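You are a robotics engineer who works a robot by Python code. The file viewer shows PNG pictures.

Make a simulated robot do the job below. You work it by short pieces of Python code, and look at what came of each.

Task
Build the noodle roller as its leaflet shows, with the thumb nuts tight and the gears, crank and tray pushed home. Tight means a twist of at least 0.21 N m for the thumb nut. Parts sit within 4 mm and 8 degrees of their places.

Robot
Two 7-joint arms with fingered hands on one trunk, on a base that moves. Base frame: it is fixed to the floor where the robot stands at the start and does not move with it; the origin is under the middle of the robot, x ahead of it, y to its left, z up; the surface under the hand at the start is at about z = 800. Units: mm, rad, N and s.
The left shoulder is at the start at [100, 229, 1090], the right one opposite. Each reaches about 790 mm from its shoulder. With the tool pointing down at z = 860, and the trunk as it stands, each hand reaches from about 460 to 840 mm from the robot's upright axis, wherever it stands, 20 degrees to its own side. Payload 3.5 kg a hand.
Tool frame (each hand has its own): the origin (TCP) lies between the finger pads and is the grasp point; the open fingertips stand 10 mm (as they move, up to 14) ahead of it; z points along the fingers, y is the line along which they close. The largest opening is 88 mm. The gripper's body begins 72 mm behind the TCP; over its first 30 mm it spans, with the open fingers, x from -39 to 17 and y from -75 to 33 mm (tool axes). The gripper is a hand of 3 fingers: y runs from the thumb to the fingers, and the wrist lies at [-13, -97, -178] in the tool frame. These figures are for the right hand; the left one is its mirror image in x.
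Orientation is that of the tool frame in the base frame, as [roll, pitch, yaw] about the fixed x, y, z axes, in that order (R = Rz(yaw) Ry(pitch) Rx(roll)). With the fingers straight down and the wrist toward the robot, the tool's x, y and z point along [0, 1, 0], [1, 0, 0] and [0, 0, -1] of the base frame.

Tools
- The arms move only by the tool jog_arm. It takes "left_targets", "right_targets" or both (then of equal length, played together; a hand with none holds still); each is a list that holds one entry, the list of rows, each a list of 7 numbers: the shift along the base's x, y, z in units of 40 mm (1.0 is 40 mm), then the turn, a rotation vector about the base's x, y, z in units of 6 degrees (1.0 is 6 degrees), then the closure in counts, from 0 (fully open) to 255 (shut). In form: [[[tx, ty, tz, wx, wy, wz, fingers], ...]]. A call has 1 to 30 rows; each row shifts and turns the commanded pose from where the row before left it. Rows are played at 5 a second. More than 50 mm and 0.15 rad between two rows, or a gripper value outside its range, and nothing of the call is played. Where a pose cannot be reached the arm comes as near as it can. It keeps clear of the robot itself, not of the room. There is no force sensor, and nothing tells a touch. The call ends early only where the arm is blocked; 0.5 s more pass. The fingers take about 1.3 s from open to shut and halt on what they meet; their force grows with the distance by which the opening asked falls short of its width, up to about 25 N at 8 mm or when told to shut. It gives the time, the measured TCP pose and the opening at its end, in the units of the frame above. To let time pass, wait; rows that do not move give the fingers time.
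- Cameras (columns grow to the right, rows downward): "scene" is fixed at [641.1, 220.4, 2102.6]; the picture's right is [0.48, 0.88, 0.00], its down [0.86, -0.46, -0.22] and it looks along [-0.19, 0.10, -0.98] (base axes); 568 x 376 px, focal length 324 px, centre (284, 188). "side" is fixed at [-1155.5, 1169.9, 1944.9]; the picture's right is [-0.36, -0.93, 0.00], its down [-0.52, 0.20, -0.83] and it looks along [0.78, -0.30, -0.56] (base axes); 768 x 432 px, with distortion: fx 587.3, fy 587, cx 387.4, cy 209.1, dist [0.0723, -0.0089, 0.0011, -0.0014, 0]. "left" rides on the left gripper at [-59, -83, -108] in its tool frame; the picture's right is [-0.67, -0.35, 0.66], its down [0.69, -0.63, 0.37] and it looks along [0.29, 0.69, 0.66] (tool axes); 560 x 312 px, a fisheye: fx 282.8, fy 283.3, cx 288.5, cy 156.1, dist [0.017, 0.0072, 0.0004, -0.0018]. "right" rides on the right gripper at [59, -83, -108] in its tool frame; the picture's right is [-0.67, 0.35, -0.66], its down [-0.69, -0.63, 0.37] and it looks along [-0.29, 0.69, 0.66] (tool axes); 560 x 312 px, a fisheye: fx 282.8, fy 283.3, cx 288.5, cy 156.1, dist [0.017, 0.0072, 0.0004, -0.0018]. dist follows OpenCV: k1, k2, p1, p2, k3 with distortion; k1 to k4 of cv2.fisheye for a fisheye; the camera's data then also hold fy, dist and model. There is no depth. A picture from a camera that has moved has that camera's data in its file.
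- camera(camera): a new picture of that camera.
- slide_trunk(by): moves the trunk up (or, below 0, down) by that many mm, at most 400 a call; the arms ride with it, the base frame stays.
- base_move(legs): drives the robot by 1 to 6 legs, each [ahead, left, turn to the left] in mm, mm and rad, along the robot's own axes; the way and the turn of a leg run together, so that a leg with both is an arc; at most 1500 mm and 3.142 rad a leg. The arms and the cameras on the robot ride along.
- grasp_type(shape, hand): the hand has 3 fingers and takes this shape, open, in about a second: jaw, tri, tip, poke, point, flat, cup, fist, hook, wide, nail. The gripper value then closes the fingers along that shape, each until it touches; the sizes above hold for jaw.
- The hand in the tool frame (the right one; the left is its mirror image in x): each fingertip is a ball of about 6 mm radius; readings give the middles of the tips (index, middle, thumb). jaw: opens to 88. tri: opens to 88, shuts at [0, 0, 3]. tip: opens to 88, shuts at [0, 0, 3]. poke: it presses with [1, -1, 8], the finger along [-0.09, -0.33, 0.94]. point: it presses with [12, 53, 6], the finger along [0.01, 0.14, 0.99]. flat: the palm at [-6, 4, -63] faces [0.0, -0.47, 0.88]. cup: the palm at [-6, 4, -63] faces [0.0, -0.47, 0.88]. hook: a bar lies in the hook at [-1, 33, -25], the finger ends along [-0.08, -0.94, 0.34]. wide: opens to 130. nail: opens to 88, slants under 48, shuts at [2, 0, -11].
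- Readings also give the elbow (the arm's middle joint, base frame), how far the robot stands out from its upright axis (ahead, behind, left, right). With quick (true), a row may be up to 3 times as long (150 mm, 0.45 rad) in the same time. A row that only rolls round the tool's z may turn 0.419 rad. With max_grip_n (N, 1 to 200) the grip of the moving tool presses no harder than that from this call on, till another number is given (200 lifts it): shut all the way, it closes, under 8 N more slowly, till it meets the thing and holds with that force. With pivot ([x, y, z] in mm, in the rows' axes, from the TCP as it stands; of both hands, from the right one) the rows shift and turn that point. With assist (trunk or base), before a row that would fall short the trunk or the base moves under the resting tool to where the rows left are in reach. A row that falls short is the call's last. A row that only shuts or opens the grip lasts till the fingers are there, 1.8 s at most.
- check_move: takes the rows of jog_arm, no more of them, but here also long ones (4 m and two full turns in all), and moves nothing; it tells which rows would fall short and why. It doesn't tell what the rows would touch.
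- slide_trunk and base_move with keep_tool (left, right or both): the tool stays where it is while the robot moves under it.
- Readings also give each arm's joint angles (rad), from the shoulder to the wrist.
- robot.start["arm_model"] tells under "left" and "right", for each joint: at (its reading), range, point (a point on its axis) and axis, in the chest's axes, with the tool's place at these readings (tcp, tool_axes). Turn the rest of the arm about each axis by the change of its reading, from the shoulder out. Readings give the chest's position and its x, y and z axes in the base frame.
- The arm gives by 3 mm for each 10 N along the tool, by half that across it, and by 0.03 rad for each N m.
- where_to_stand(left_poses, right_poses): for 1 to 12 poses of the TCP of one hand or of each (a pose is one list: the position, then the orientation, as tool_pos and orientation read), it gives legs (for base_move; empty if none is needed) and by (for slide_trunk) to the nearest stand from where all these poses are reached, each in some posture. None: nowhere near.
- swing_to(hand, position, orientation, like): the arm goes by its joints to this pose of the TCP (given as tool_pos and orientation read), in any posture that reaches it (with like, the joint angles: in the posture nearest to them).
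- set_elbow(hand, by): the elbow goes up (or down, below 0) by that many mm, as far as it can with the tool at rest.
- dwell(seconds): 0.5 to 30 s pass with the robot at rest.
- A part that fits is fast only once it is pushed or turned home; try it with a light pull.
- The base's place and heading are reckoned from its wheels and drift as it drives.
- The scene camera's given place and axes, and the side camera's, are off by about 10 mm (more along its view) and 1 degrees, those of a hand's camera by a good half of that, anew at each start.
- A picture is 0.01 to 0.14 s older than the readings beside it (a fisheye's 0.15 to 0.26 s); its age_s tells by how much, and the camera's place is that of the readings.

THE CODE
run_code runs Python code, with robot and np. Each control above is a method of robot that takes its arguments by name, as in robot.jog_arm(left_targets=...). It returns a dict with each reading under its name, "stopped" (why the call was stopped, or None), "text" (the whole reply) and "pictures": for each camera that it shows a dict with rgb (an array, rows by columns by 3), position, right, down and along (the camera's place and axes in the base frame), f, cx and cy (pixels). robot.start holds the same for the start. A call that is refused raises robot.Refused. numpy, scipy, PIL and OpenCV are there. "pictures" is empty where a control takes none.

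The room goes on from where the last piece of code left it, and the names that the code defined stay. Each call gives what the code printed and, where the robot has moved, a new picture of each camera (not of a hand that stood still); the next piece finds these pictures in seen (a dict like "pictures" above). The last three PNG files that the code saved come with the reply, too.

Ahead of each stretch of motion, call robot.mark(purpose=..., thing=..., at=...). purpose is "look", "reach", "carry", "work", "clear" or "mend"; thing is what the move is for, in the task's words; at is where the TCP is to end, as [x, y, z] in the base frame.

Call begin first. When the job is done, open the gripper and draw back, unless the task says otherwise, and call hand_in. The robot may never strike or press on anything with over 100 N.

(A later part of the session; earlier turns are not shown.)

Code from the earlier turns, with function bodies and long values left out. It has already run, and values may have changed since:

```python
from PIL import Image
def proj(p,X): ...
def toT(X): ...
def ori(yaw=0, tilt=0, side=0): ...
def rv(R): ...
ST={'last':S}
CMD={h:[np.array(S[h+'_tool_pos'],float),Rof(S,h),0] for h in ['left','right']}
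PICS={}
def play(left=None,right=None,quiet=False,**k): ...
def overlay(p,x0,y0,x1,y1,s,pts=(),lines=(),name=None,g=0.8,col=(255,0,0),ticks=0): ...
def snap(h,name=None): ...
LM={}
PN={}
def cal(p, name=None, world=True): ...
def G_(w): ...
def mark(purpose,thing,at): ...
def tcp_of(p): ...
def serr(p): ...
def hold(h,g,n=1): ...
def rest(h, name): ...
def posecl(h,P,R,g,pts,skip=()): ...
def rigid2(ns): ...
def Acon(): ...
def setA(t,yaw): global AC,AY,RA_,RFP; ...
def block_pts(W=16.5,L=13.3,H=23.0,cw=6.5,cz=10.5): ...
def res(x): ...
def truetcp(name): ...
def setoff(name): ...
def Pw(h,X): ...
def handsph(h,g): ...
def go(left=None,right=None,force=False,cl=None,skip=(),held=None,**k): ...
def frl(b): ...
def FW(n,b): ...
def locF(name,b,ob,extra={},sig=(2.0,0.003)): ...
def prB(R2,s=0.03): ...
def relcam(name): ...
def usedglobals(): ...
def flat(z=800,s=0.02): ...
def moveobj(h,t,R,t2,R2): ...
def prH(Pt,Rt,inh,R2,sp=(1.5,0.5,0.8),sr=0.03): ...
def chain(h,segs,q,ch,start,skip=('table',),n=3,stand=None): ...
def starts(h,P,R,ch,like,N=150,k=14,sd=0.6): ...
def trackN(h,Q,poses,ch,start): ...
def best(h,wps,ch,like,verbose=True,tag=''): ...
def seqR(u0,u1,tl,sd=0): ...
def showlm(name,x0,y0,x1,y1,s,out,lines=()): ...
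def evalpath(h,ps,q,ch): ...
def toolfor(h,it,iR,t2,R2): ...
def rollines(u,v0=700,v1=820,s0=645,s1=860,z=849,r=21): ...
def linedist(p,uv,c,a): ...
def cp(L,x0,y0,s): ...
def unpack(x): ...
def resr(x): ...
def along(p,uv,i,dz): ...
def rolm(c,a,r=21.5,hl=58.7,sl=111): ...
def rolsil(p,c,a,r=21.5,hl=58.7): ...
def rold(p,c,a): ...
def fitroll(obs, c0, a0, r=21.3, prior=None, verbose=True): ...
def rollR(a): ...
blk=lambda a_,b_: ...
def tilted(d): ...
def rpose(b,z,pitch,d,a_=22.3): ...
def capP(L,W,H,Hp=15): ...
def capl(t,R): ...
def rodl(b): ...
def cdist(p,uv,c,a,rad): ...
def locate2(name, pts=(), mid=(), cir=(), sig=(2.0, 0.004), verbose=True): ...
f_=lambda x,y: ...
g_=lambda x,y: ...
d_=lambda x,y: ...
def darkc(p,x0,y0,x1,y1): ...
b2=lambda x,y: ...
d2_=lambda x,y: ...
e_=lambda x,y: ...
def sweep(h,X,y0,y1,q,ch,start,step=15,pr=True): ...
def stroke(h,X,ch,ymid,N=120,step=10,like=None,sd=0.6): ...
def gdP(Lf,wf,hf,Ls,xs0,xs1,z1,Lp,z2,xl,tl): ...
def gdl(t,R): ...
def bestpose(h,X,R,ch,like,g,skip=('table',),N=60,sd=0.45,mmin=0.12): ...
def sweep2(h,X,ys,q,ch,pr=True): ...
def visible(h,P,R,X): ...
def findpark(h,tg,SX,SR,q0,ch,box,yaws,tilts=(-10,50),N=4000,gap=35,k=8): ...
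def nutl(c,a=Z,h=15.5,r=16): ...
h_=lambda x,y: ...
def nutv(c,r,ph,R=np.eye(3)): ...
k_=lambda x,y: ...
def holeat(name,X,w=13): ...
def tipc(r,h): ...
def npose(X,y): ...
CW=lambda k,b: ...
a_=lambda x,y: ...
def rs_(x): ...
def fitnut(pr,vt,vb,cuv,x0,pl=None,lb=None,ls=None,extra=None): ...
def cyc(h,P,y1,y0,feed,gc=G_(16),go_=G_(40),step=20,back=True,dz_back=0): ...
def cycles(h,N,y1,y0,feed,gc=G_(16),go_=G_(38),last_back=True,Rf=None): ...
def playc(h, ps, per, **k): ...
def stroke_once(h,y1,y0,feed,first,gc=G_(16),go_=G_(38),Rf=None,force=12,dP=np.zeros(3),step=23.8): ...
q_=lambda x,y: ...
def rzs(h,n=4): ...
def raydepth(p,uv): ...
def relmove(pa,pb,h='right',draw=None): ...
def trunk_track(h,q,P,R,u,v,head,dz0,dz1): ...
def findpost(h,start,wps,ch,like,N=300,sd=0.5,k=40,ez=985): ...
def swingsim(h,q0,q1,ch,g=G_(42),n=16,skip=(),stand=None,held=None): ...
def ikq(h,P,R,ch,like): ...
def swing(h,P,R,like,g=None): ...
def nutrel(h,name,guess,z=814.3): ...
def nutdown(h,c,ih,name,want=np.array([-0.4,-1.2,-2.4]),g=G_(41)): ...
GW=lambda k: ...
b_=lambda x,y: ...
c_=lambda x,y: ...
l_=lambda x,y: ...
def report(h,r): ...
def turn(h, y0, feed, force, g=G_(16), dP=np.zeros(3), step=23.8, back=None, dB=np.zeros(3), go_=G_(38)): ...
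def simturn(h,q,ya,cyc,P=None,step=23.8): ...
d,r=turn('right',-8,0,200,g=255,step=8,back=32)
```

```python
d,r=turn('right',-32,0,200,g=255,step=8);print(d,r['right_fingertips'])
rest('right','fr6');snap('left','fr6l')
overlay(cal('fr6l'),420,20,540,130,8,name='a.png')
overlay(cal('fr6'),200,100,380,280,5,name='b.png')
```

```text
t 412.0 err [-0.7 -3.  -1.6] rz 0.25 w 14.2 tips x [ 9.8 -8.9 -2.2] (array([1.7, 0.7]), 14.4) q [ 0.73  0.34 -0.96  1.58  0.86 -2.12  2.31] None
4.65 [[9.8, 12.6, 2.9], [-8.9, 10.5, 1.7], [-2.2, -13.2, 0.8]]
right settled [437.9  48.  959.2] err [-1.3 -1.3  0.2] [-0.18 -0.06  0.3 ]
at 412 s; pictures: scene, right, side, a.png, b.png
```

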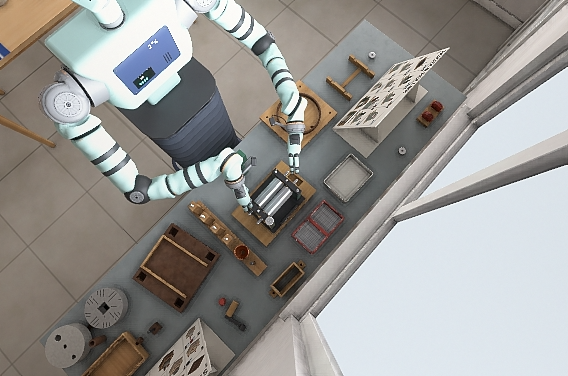

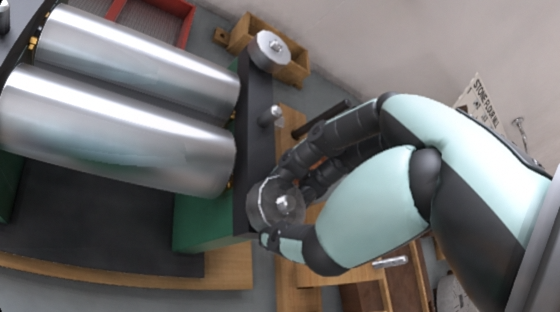

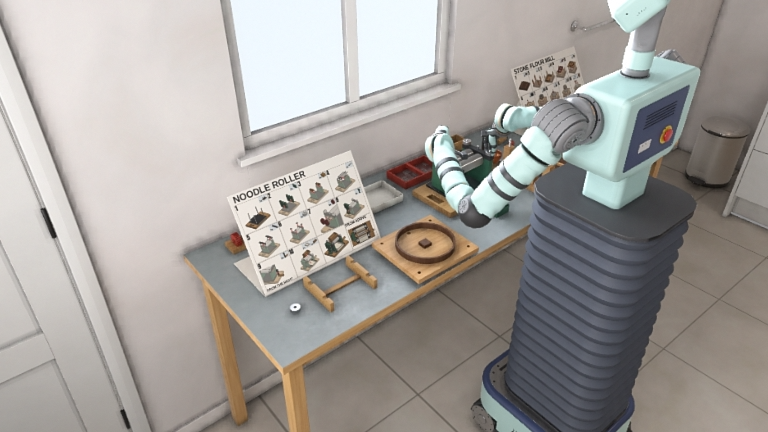

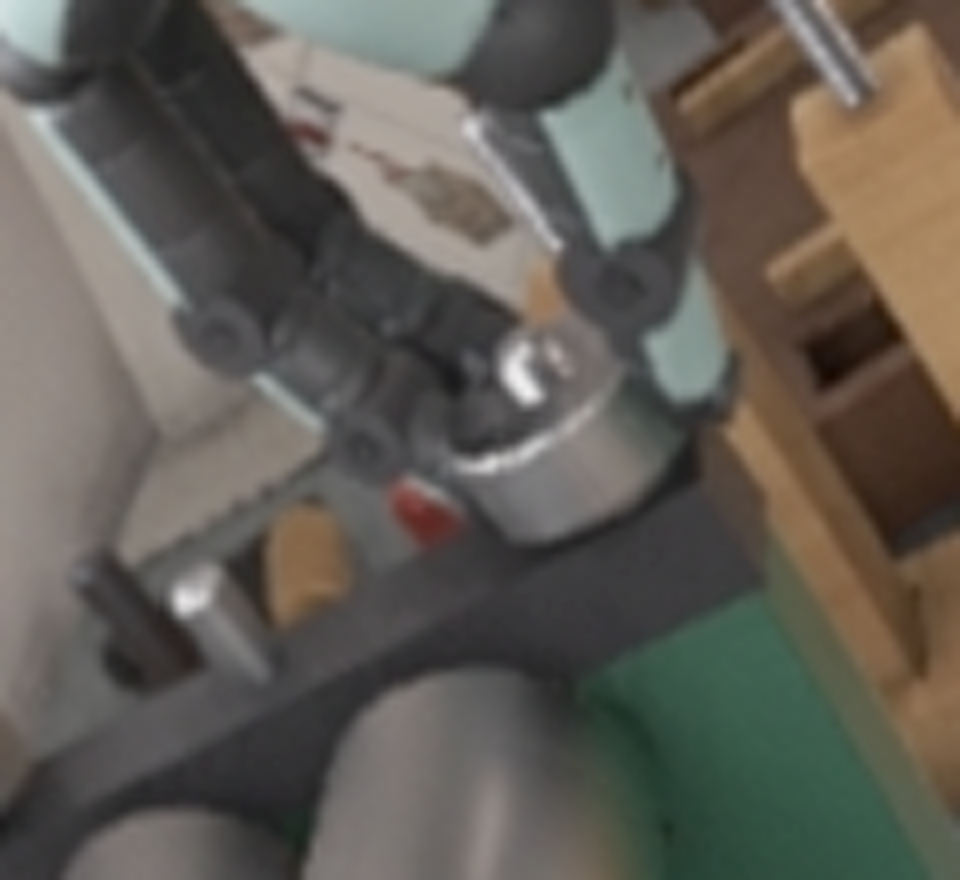

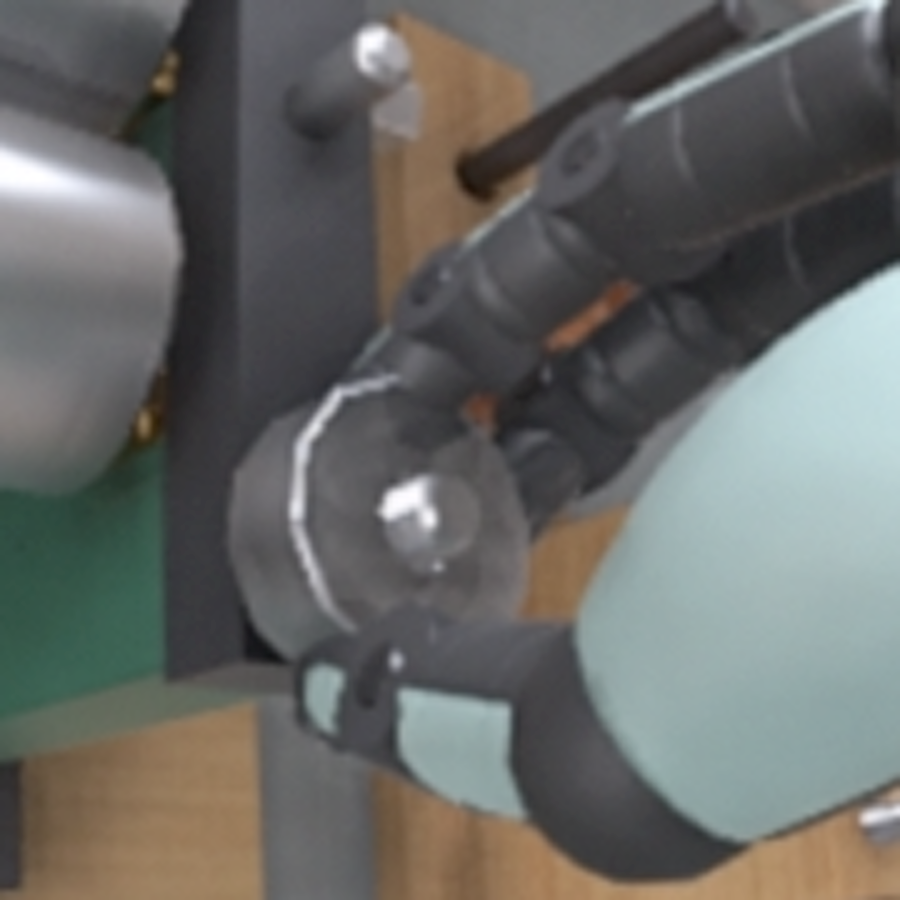

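```python
def cat(ims,name,vert=False):
    if vert: W=max(i.size[0] for i in ims);H=sum(i.size[1] for i in ims)
    else: W=sum(i.size[0] for i in ims);H=max(i.size[1] for i in ims)
    o=Image.new('RGB',(W,H));x=0
    for i in ims:
        o.paste(i,(0,x) if vert else (x,0));x+=i.size[1] if vert else i.size[0]
    o.save(name)
def avg(h,name,n=8):
    ims=[PICS[name]['rgb'].astype(float)]+[robot.camera(camera=h)['pictures'][h]['rgb'].astype(float) for _ in range(n-1)]
    PICS[name]['rgb']=np.clip(np.mean(ims,0)+.5,0,255).astype(np.uint8)
cat([overlay(cal(n),468,55,514,95,12,ticks=0) for n in('fr4l','fr5l','fr6l')],'a.png')
cat([overlay(cal(n),240,168,315,240,9,ticks=10) for n in('fr5','fr6')],'b.png')
```

```text
at 412 s; pictures: a.png, b.png
```

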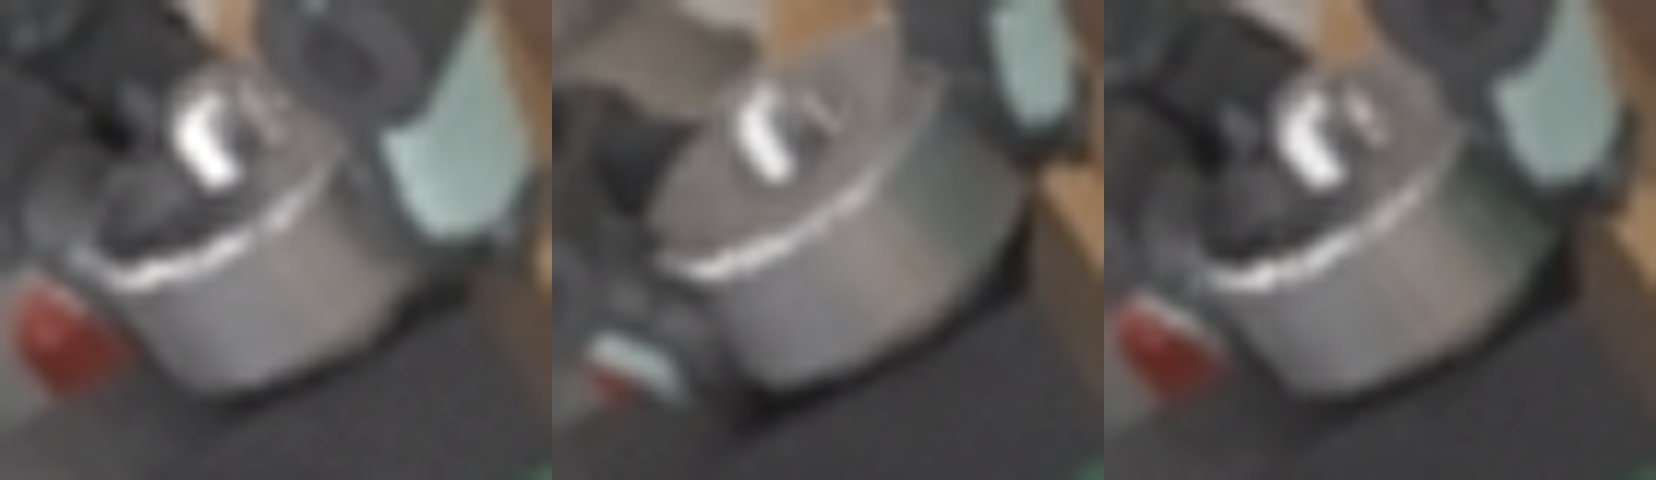

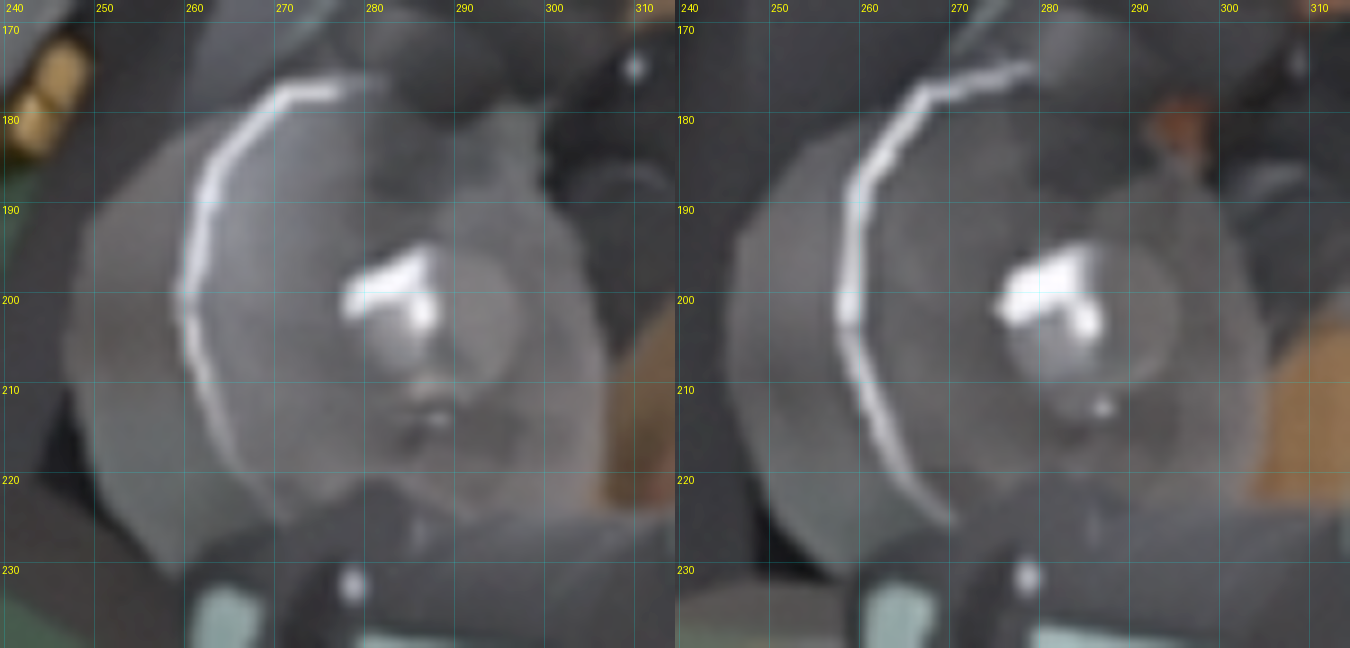

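```python
print({k:(toT(v[:3]).round(1),np.degrees(v[3:]).round(2)) for k,v in PN.items() if k[0]=='n'})
print(list(LM.keys()))
```

```text
{'n1h': (array([ 1.8,  3.7, -0.4]), array([ 0.1 , -0.21, -0.08])), 'n1hL': (array([-0.1,  2.4, -1.1]), array([ 0.13, -0.09, -0.24])), 'n1iL': (array([-0.1,  2.4, -1.1]), array([ 0.13, -0.09, -0.24])), 'n1i': (array([ 1.4,  2.6, -1.4]), array([ 0.07, -0.02,  0.07])), 'n1jL': (array([-0.1,  2.4, -1.1]), array([ 0.13, -0.09, -0.24])), 'n1j': (array([ 1.1,  1. , -0.9]), array([ 0.03, -0.18,  0.  ])), 'n1kL': (array([-0.1,  2.4, -1.1]), array([ 0.13, -0.09, -0.24])), 'n1lL': (array([-0.1,  2.4, -1.1]), array([ 0.13, -0.09, -0.24])), 'n1mL': (array([-0.1,  2.4, -1.1]), array([ 0.13, -0.09, -0.24])), 'n1m': (array([ 1.4,  4.5, -1.3]), array([ 0.15, -0.19,  0.01])), 'n1nL': (array([-0.1,  2.4, -1.1]), array([ 0.13, -0.09, -0.24])), 'n1n': (array([ 1.8,  1.9, -2.4]), array([-0.16, -0.24,  0.43])), 'n1oL': (array([-0.1,  2.4, -1.1]), array([ 0.13, -0.09, -0.24])), 'n1o': (array([ 1.4,  2.2, -2.2]), array([-0.07, -0.19,  0.09])), 'n1pL': (array([-0.1,  2.4, -1.1]), array([ 0.13, -0.09, -0.24])), 'n1q0': (array([ 0.7,  1.4, -0.5]), array([-0., -0., -0.])), 'n1q1': (array([ 1.6,  2.1, -1.6]), array([-0.,  0., -0.])), 'n1s1': (array([ 1.2,  2.2, -0.5]), array([-0., -0., -0.])), 'n2e': (array([ 0.6,  1.4, -1.7]), array([-0.01,  0.12, -0.03])), 'n2eL': (array([-1.2,  2.1, -0.9]), array([ 0.07, -0.04, -0.23])), 'n2fL': (array([-0.9,  2.1, -0.9]), array([ 0.08,  0.01, -0.13])), 'n2f': (array([ 0.7,  3.5, -1. ]), array([ 0.02,  0.12, -0.03])), 'n2gL': (array([-1.2,  2.1, -0.9]), array([ 0.07, -0.04, -0.23]))}
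['wBL', 'kBL', 'kBR', 'kFR', 'kFL', 'pBL', 'f1R', 'f1L', 'tBR', 'tFR', 'tFL', 'tBL', 'f2R', 'c2L', 'c2P', 'lfoot', 'lBR', 'svBL', 'mBR', 'mIn', 'mcBR', 'f1bR', 'f1bL', 'wFL', 'c2R', 'svBR', 'rBL', 'hL', 'pFL', 'm0BL', 'm0cBL', 'rFL', 'wBR', 'wFR', 'rFR', 'rBR', 'n1', '_L25_25', '_L25_121', '_L57_89', '_L57_153', '_L89_25', '_L89_57', '_L89_89', '_L89_121', '_L89_217', '_L121_25', '_L121_57', '_L121_89', '_L121_185', '_L121_217', '_L121_249', '_L153_25', '_L153_57', '_L153_89', '_L153_121', '_L153_153', '_L153_217', '_L153_249', '_L185_25', '_L185_57', '_L185_89', '_L185_121', '_L185_185', '_L185_217', '_L185_249', '_L185_281', '_L217_25', '_L217_89', '_L217_185', '_L217_217', '_L217_249', '_L217_281', '_L249_57', '_L249_89', '_L249_121', '_L249_153', '_L249_217', '_L249_249', '_L249_281', '_L281_25', '_L281_57', '_L281_121', '_L281_153', '_L281_185', '_L281_217', '_L281_249', '_L281_281', '_L313_89', '_L313_185', '_L313_217', '_L313_249', '_L313_281', '_L345_25', '_L345_89', '_L345_249', '_L345_281', '_L377_25', '_L377_121', '_L409_25', '_L409_185', 'f1tBR', 'f1tFR', 'f1tFL', 'c1B', 'bFL', 'bBL', 'bFR', 'bBR', 'eFL', 'eBL', 'f2L', 'n2', 'c1F', 'nL', 'lTR', 'lTL', 'lBL', 'hR', 'pin', 'post1', 'rkBL', 'rkBR', 'ArBR', 'AwBR', 'AwFR', 'ApBR', 'nB', 'ArFL', 'ArBL', 'ArFR', 'ApFL', 'ApBL', 'ApFR']
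at 412 s; pictures: none, as the robot has not moved
```

```python
def lmim(name,x0,y0,x1,y1,s,keys=None):
    p=cal(name);pts={}
    for k,X in LM.items():
        if k.startswith('_') or (keys and k not in keys): continue
        uv=proj(p,X)[0]
        if x0<uv[0]<x1 and y0<uv[1]<y1 and (X-p['position'])@p['along']>0: pts[k]=X
    return overlay(p,x0,y0,x1,y1,s,pts)
cat([lmim(n,100,0,400,130,5) for n in('fr3','fr4')],'a.png',True)
cat([lmim(n,100,0,400,130,5) for n in('fr5','fr6')],'b.png',True)
```

```text
at 412 s; pictures: a.png, b.png
```

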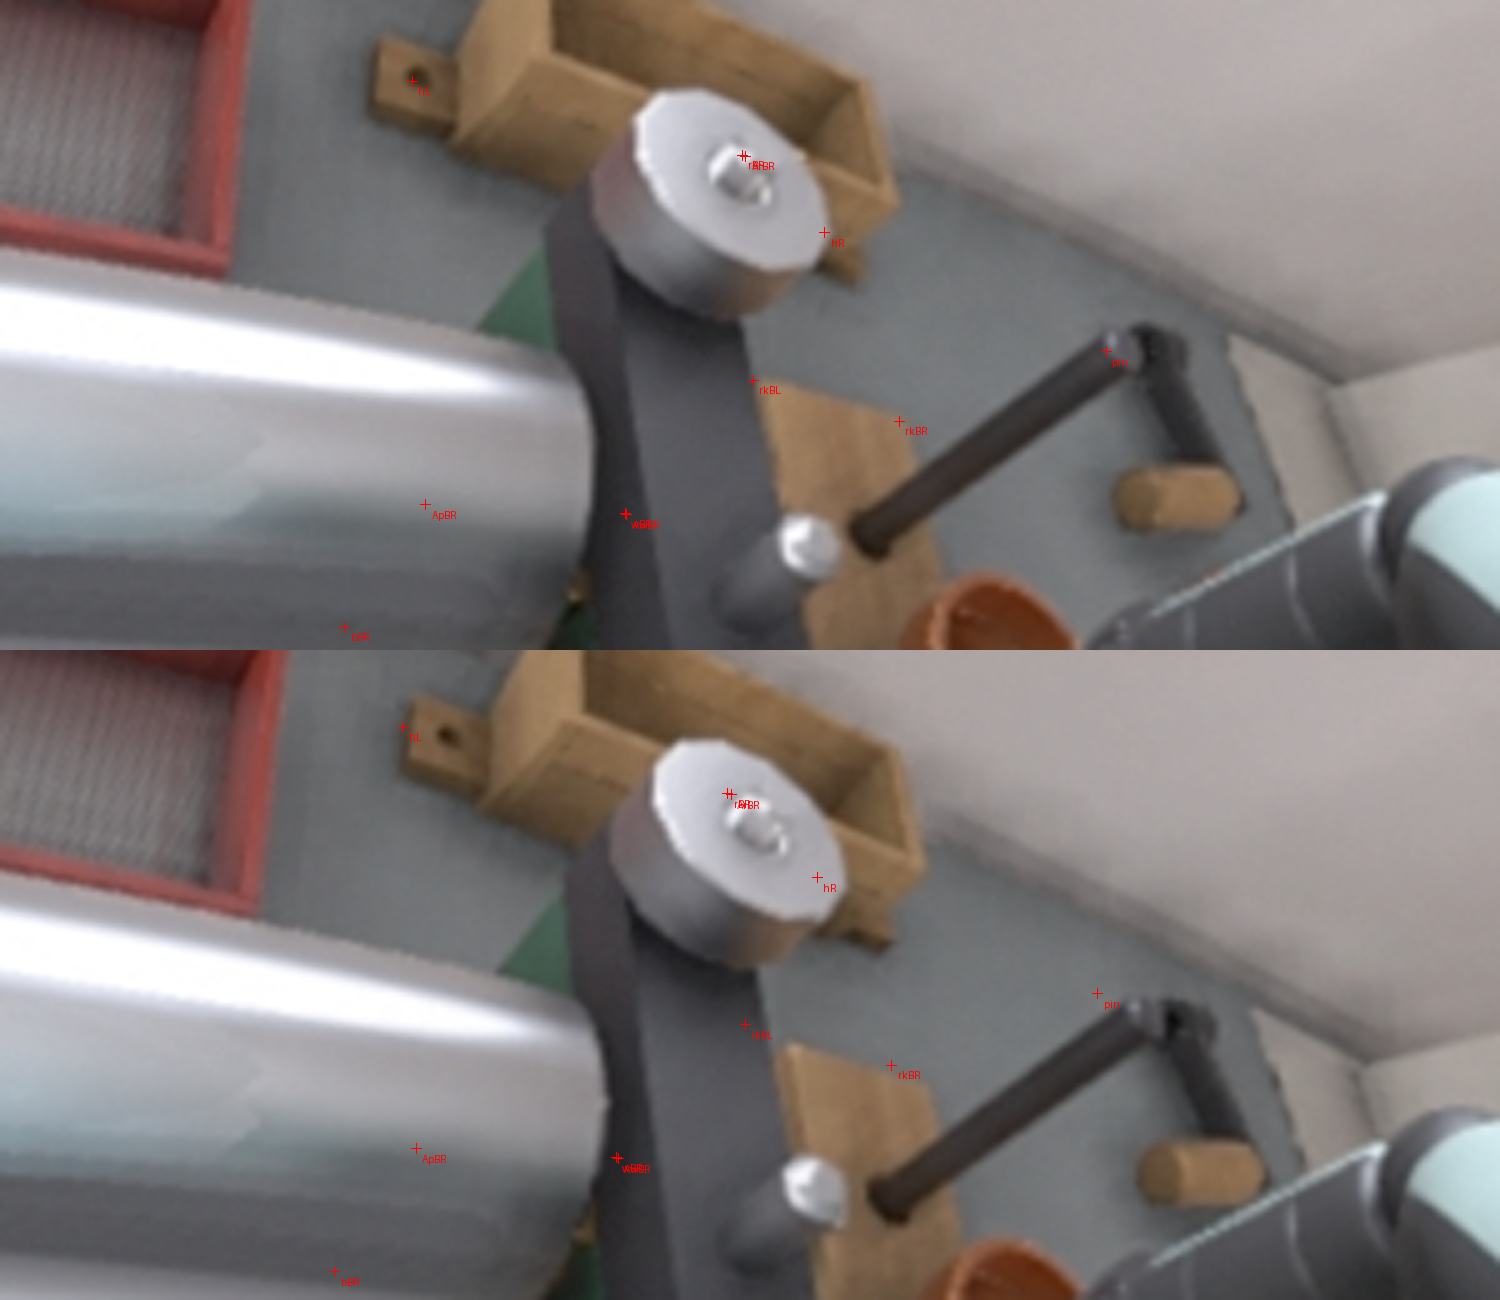

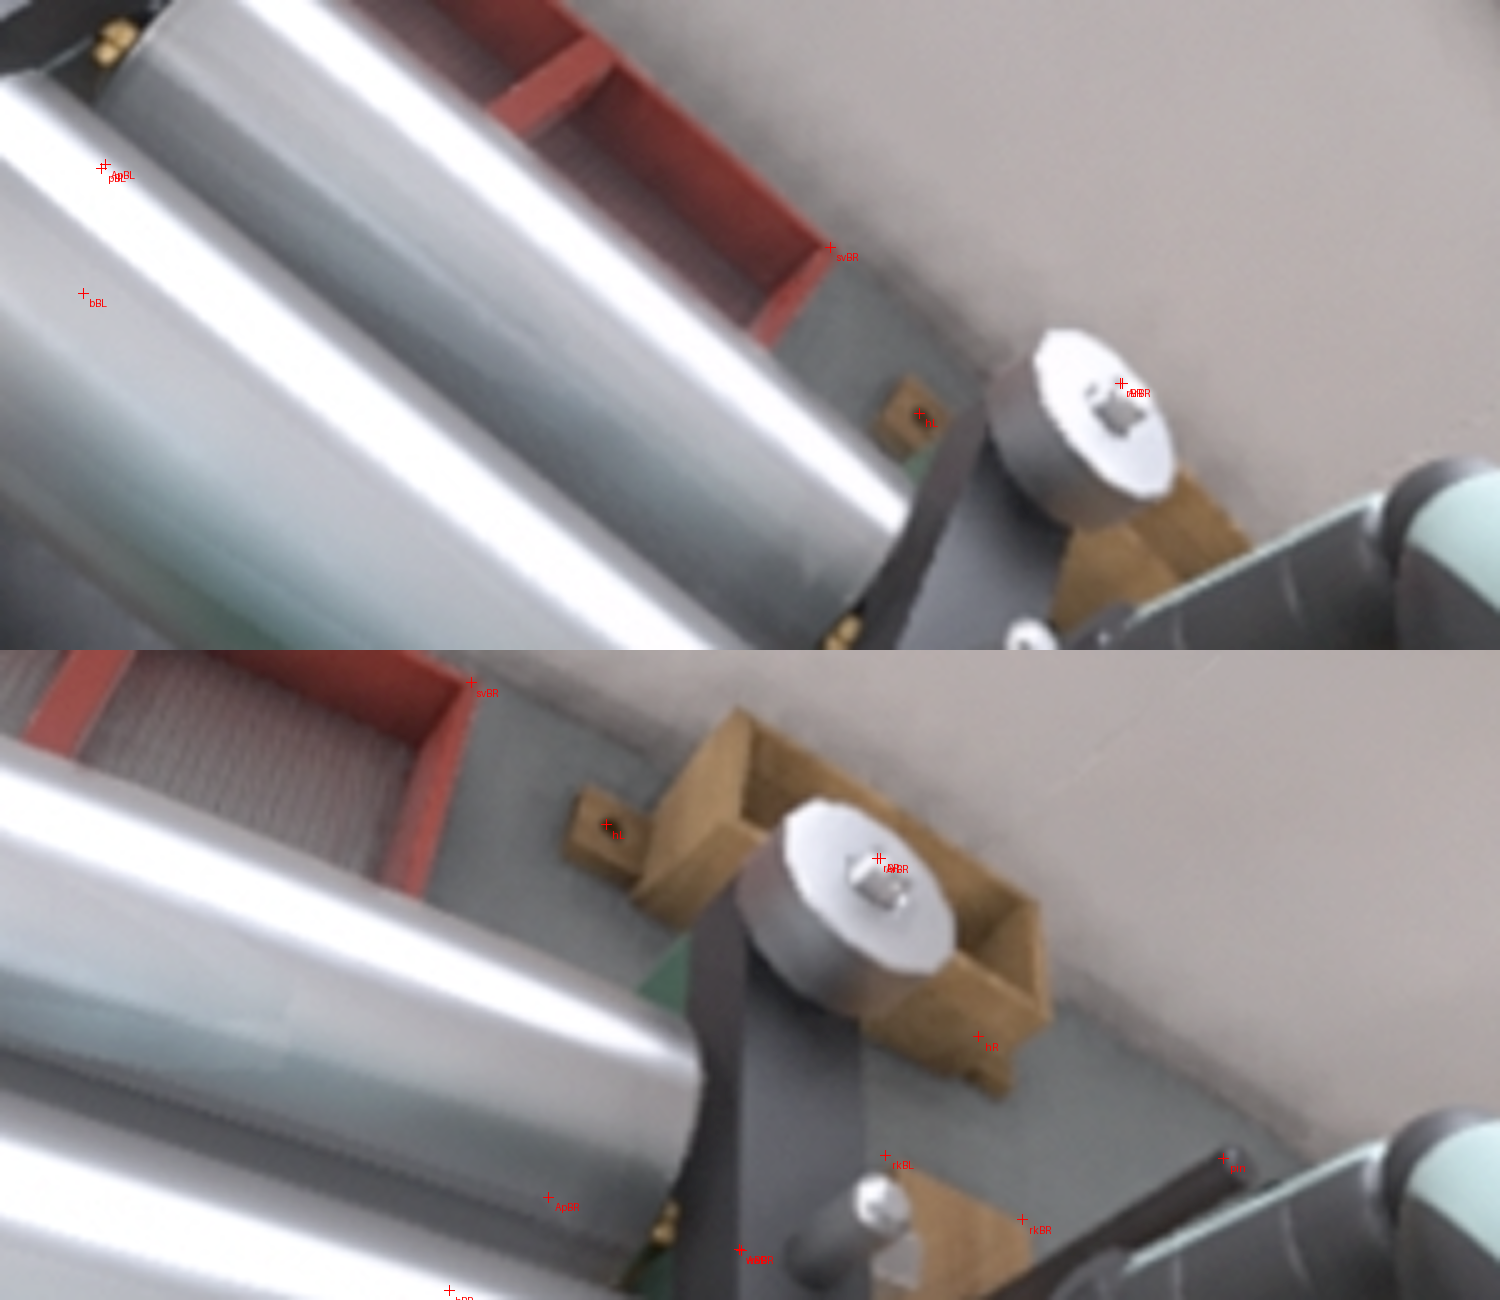

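```python
def rest2(h,name,s=0.5):
    r=robot.dwell(seconds=s);ST['last']=r;p=snap(h,name);serr(p);return r
r=rest2('right','fr6b');report('right',r);print(r['right_fingertips'])
relmove(PICS['fr6'],PICS['fr6b'])
cat([overlay(cal(n),240,168,315,240,9,ticks=10) for n in('fr6','fr6b')],'b.png')
cat([lmim(n,100,0,400,130,5) for n in('n1s1','n1s2')],'a.png',True)
```

```text
right settled [438.3  48.4 959.3] err [-0.9 -0.9  0.2] [-0.16 -0.05  0.38]
t 412.5 err [-0.3 -2.6 -1.5] rz 0.31 w 14.0 tips x [ 6.2 -9.7 -1.6] (array([ 0.7, -0.4]), 14.3) q [ 0.74  0.34 -0.96  1.58  0.86 -2.12  2.31] None
[[6.2, 12.9, 2.2], [-9.7, 9.5, 2.4], [-1.6, -14.5, 1.3]]
n 80 med res 0.11 dP [-0.25 -0.61 -0.13] drot [ 0.08  0.06 -0.26] sd 0.011
at 413 s; pictures: scene, side, b.png, a.png
```

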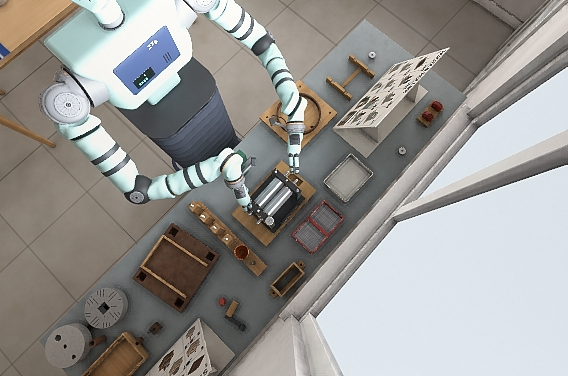

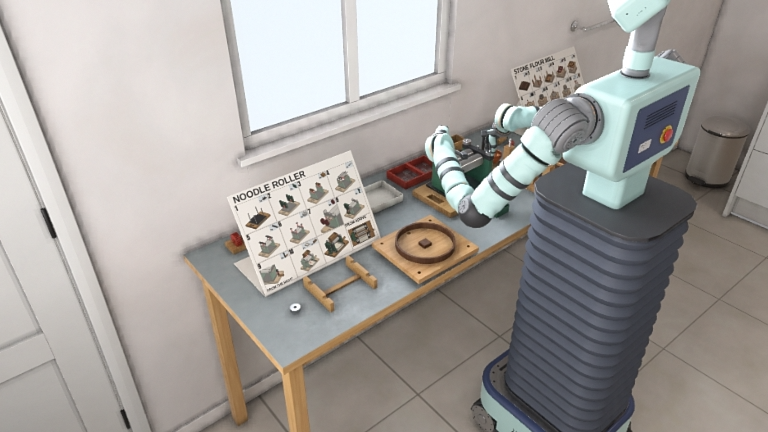

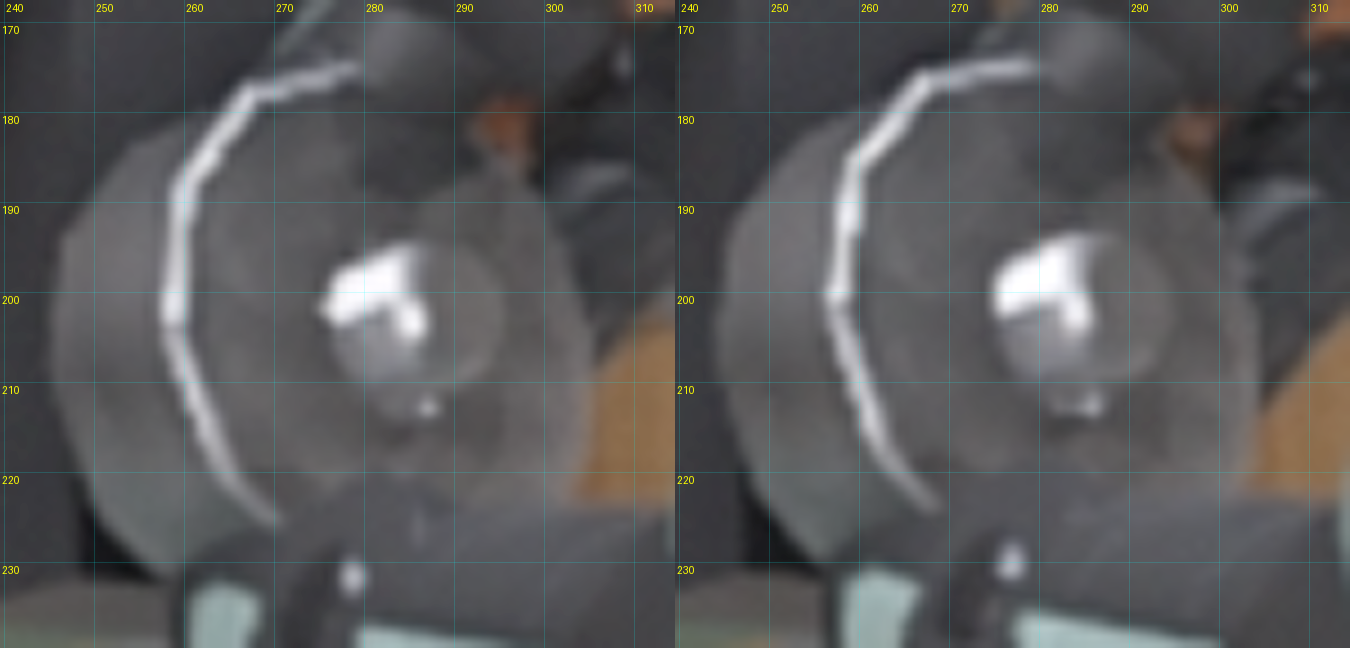

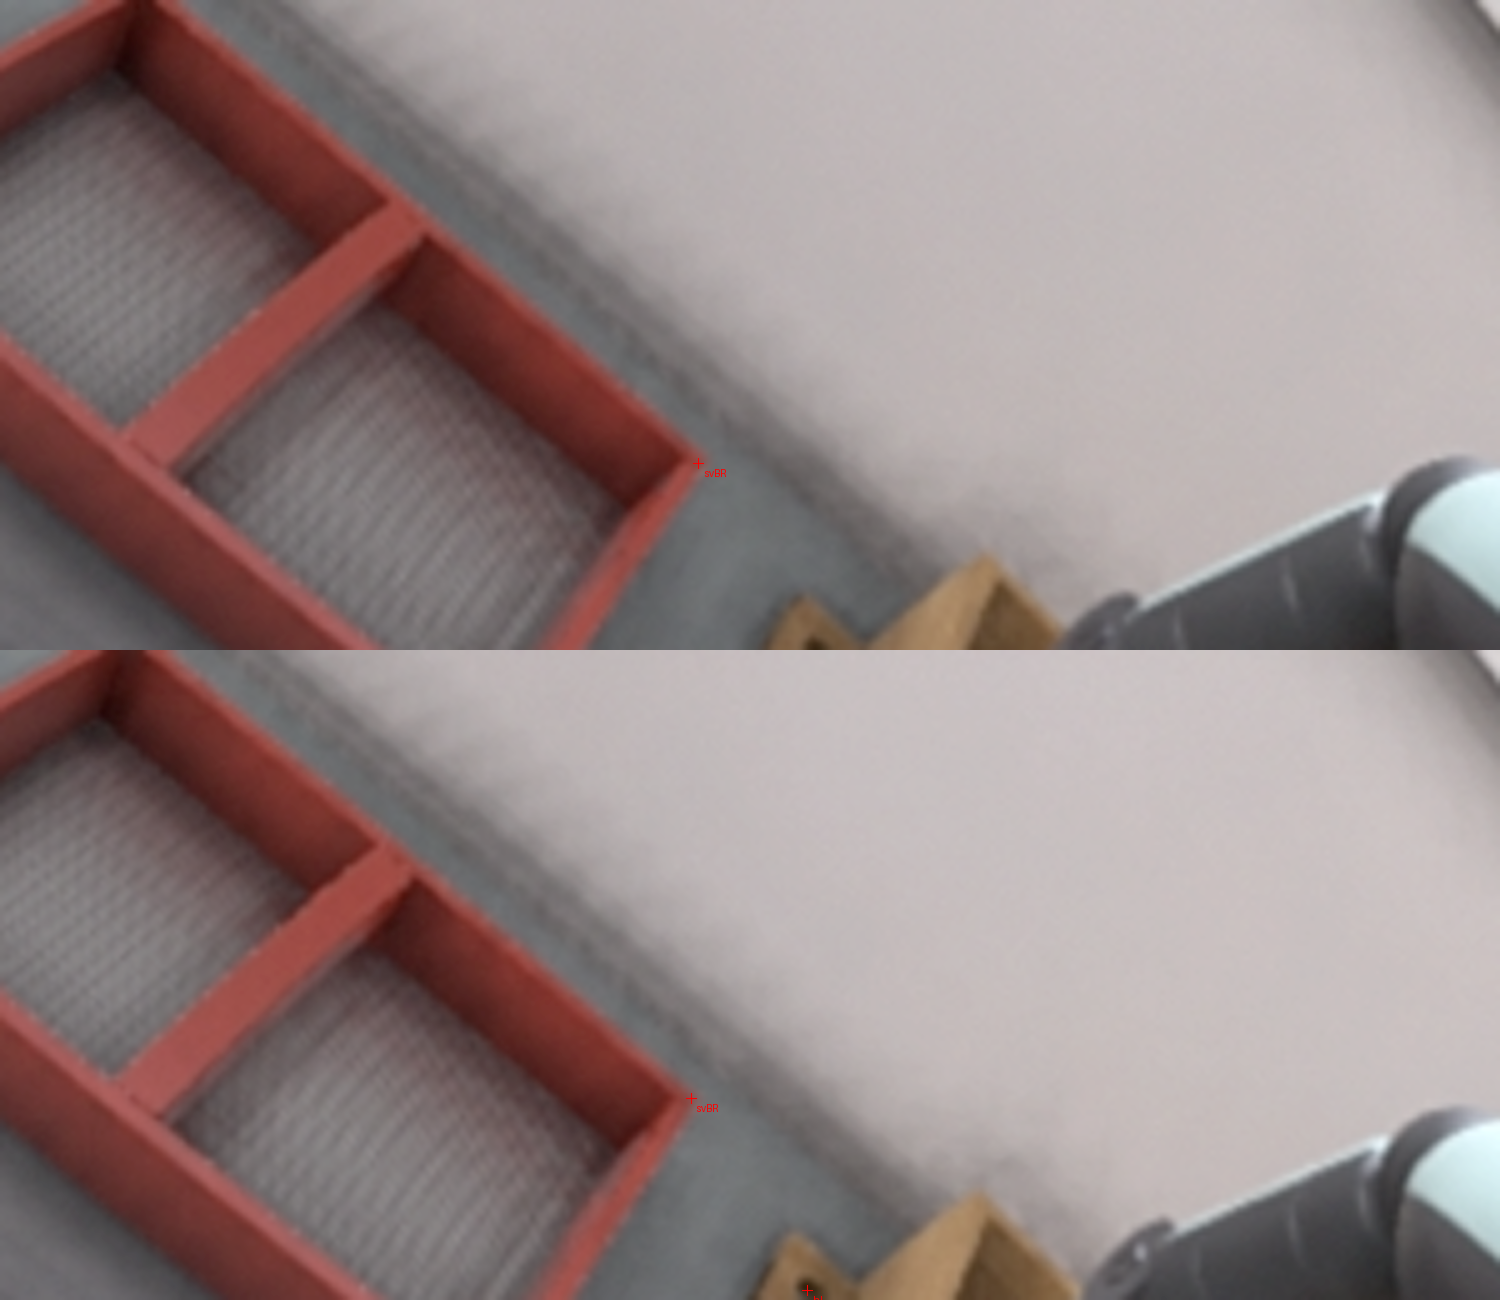

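```python
d,r=turn('right',58,0,200,g=255,step=12,back=103);print(d,r['right_fingertips'])
snap('right','fr7');snap('left','fr7l')
if d<7:
    d,r=turn('right',13,0,200,g=255,step=12);print(d,r['right_fingertips'])
    snap('right','fr8');snap('left','fr8l')
cat([overlay(cal(n),240,168,315,240,9,ticks=10) for n in('fr7','fr8') if n in PICS],'b.png')
cat([overlay(cal(n),468,55,514,95,12,ticks=0) for n in('fr6l','fr7l','fr8l') if n in PICS],'a.png')
```

```text
t 417.7 err [ 1.2 -0.7 -2.3] rz 0.37 w 18.3 tips x [ 8.1 -9.6 -5.5] (array([-0.9,  0.5]), 17.3) q [ 1.08  0.78 -1.44  1.57  1.41 -0.63  0.21] None
6.75 [[8.1, 15.2, 3.2], [-9.6, 15.4, 3.0], [-5.5, -16.2, 1.2]]
t 419.0 err [ 5.9  4.6 -0.1] rz -0.06 w 11.0 tips x [ 4.9 -9.7 12. ] (array([ 1.2, 57.3]), 47.8) q [ 0.9   0.66 -1.23  1.73  0.82 -1.3   1.54] None
-12.399999999999999 [[4.9, 9.6, 2.1], [-9.7, 10.7, 3.1], [12.0, 10.7, -8.0]]
at 419 s; pictures: scene, right, side, b.png, a.png
```

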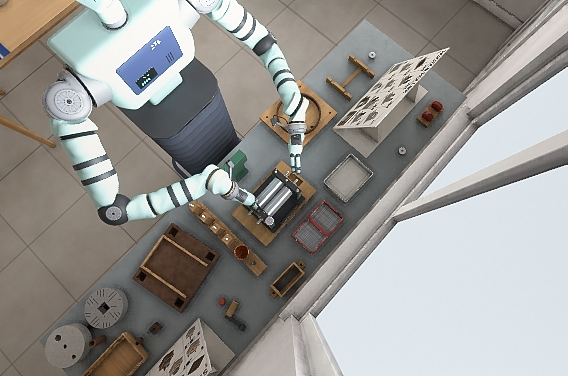

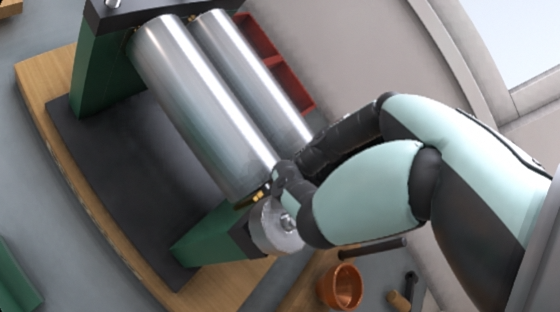

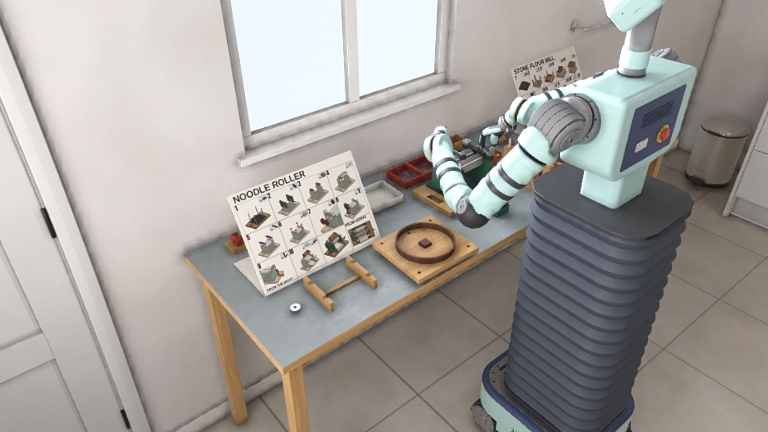

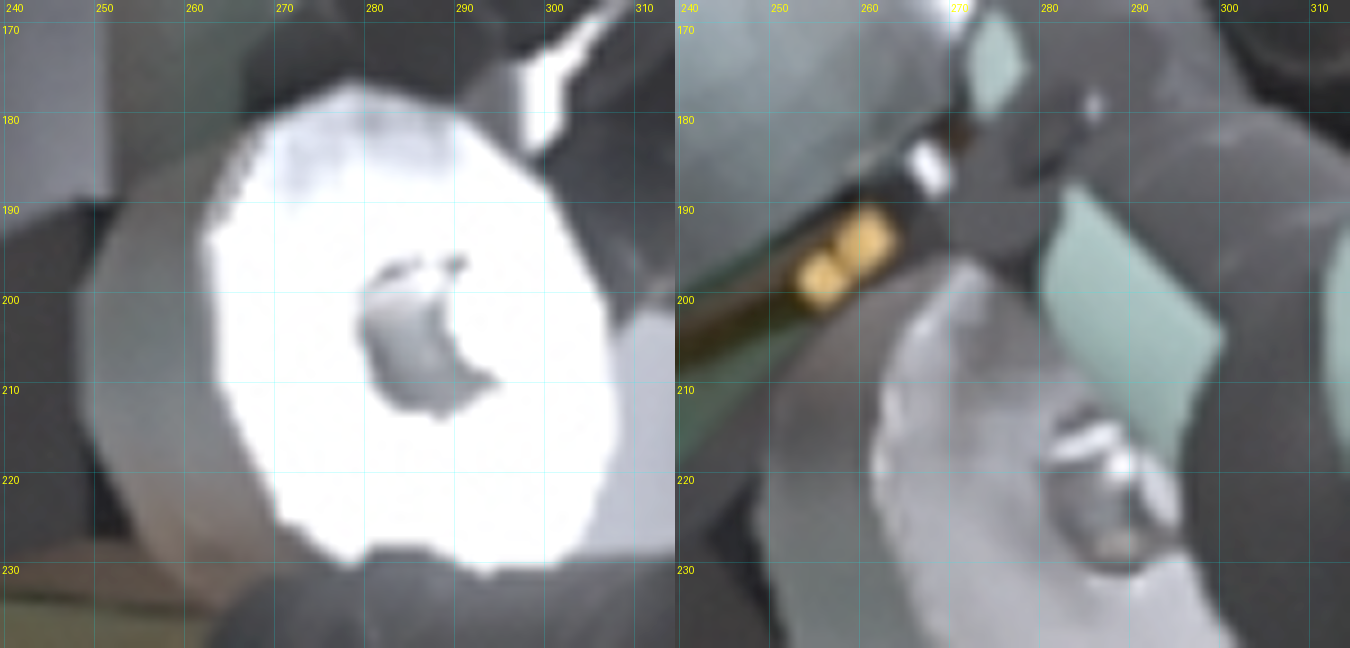

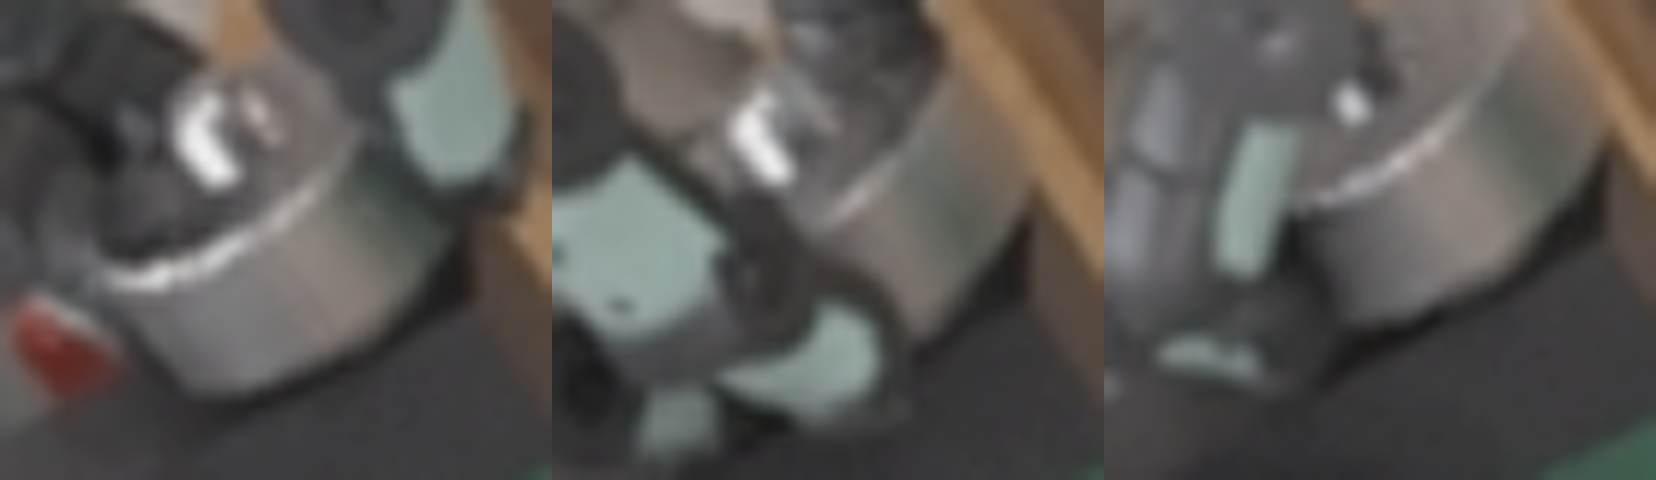

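```python
mark('mend','thumb nut',CMD['right'][0])
r=play(right=hold('right',G_(40)),quiet=True,max_grip_n=12);report('right',r)
r=rest2('right','fr9');snap('left','fr9l');report('right',r)
relmove(PICS['fr6l'],PICS['fr9l'],'left')
cat([overlay(cal(n),370,0,560,260,4) for n in('fr6l','fr9l')],'a.png')
overlay(cal('fr9'),0,0,400,312,3,lines=capl(-74.5)+capl(74.5) if isinstance(capl(74.5),list) else [],name='b.png')
```

```text
t 421.3 err [ 0.3  1.8 -1.3] rz -0.18 w 40.9 tips x [ 5.6 -9.7  0.6] (array([-2.2, -0.1]), 26.9) q [ 0.9   0.66 -1.24  1.72  0.83 -1.3   1.53] None
right settled [440.5  50.8 958. ] err [ 1.3  1.5 -1.1] [ 0.07  0.12 -0.01]
t 421.8 err [ 0.4  3.  -0.5] rz -0.18 w 40.9 tips x [ 5.6 -9.7  0.6] (array([-2.2, -0.1]), 26.9) q [ 0.9   0.66 -1.24  1.72  0.83 -1.3   1.54] None
n 87 med res 0.10 dP [ 0.65  0.65 -0.2 ] drot [-0.04  0.02  0.01] sd 0.011
Traceback (most recent call last):
  File "code275", line 6, in <module>
    overlay(cal('fr9'),0,0,400,312,3,lines=capl(-74.5)+capl(74.5) if isinstance(capl(74.5),list) else [],name='b.png')
                                                                                ~~~~^^^^^^
TypeError: capl() missing 1 required positional argument: 'R'
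at 422 s; pictures: scene, right, side, a.png
```

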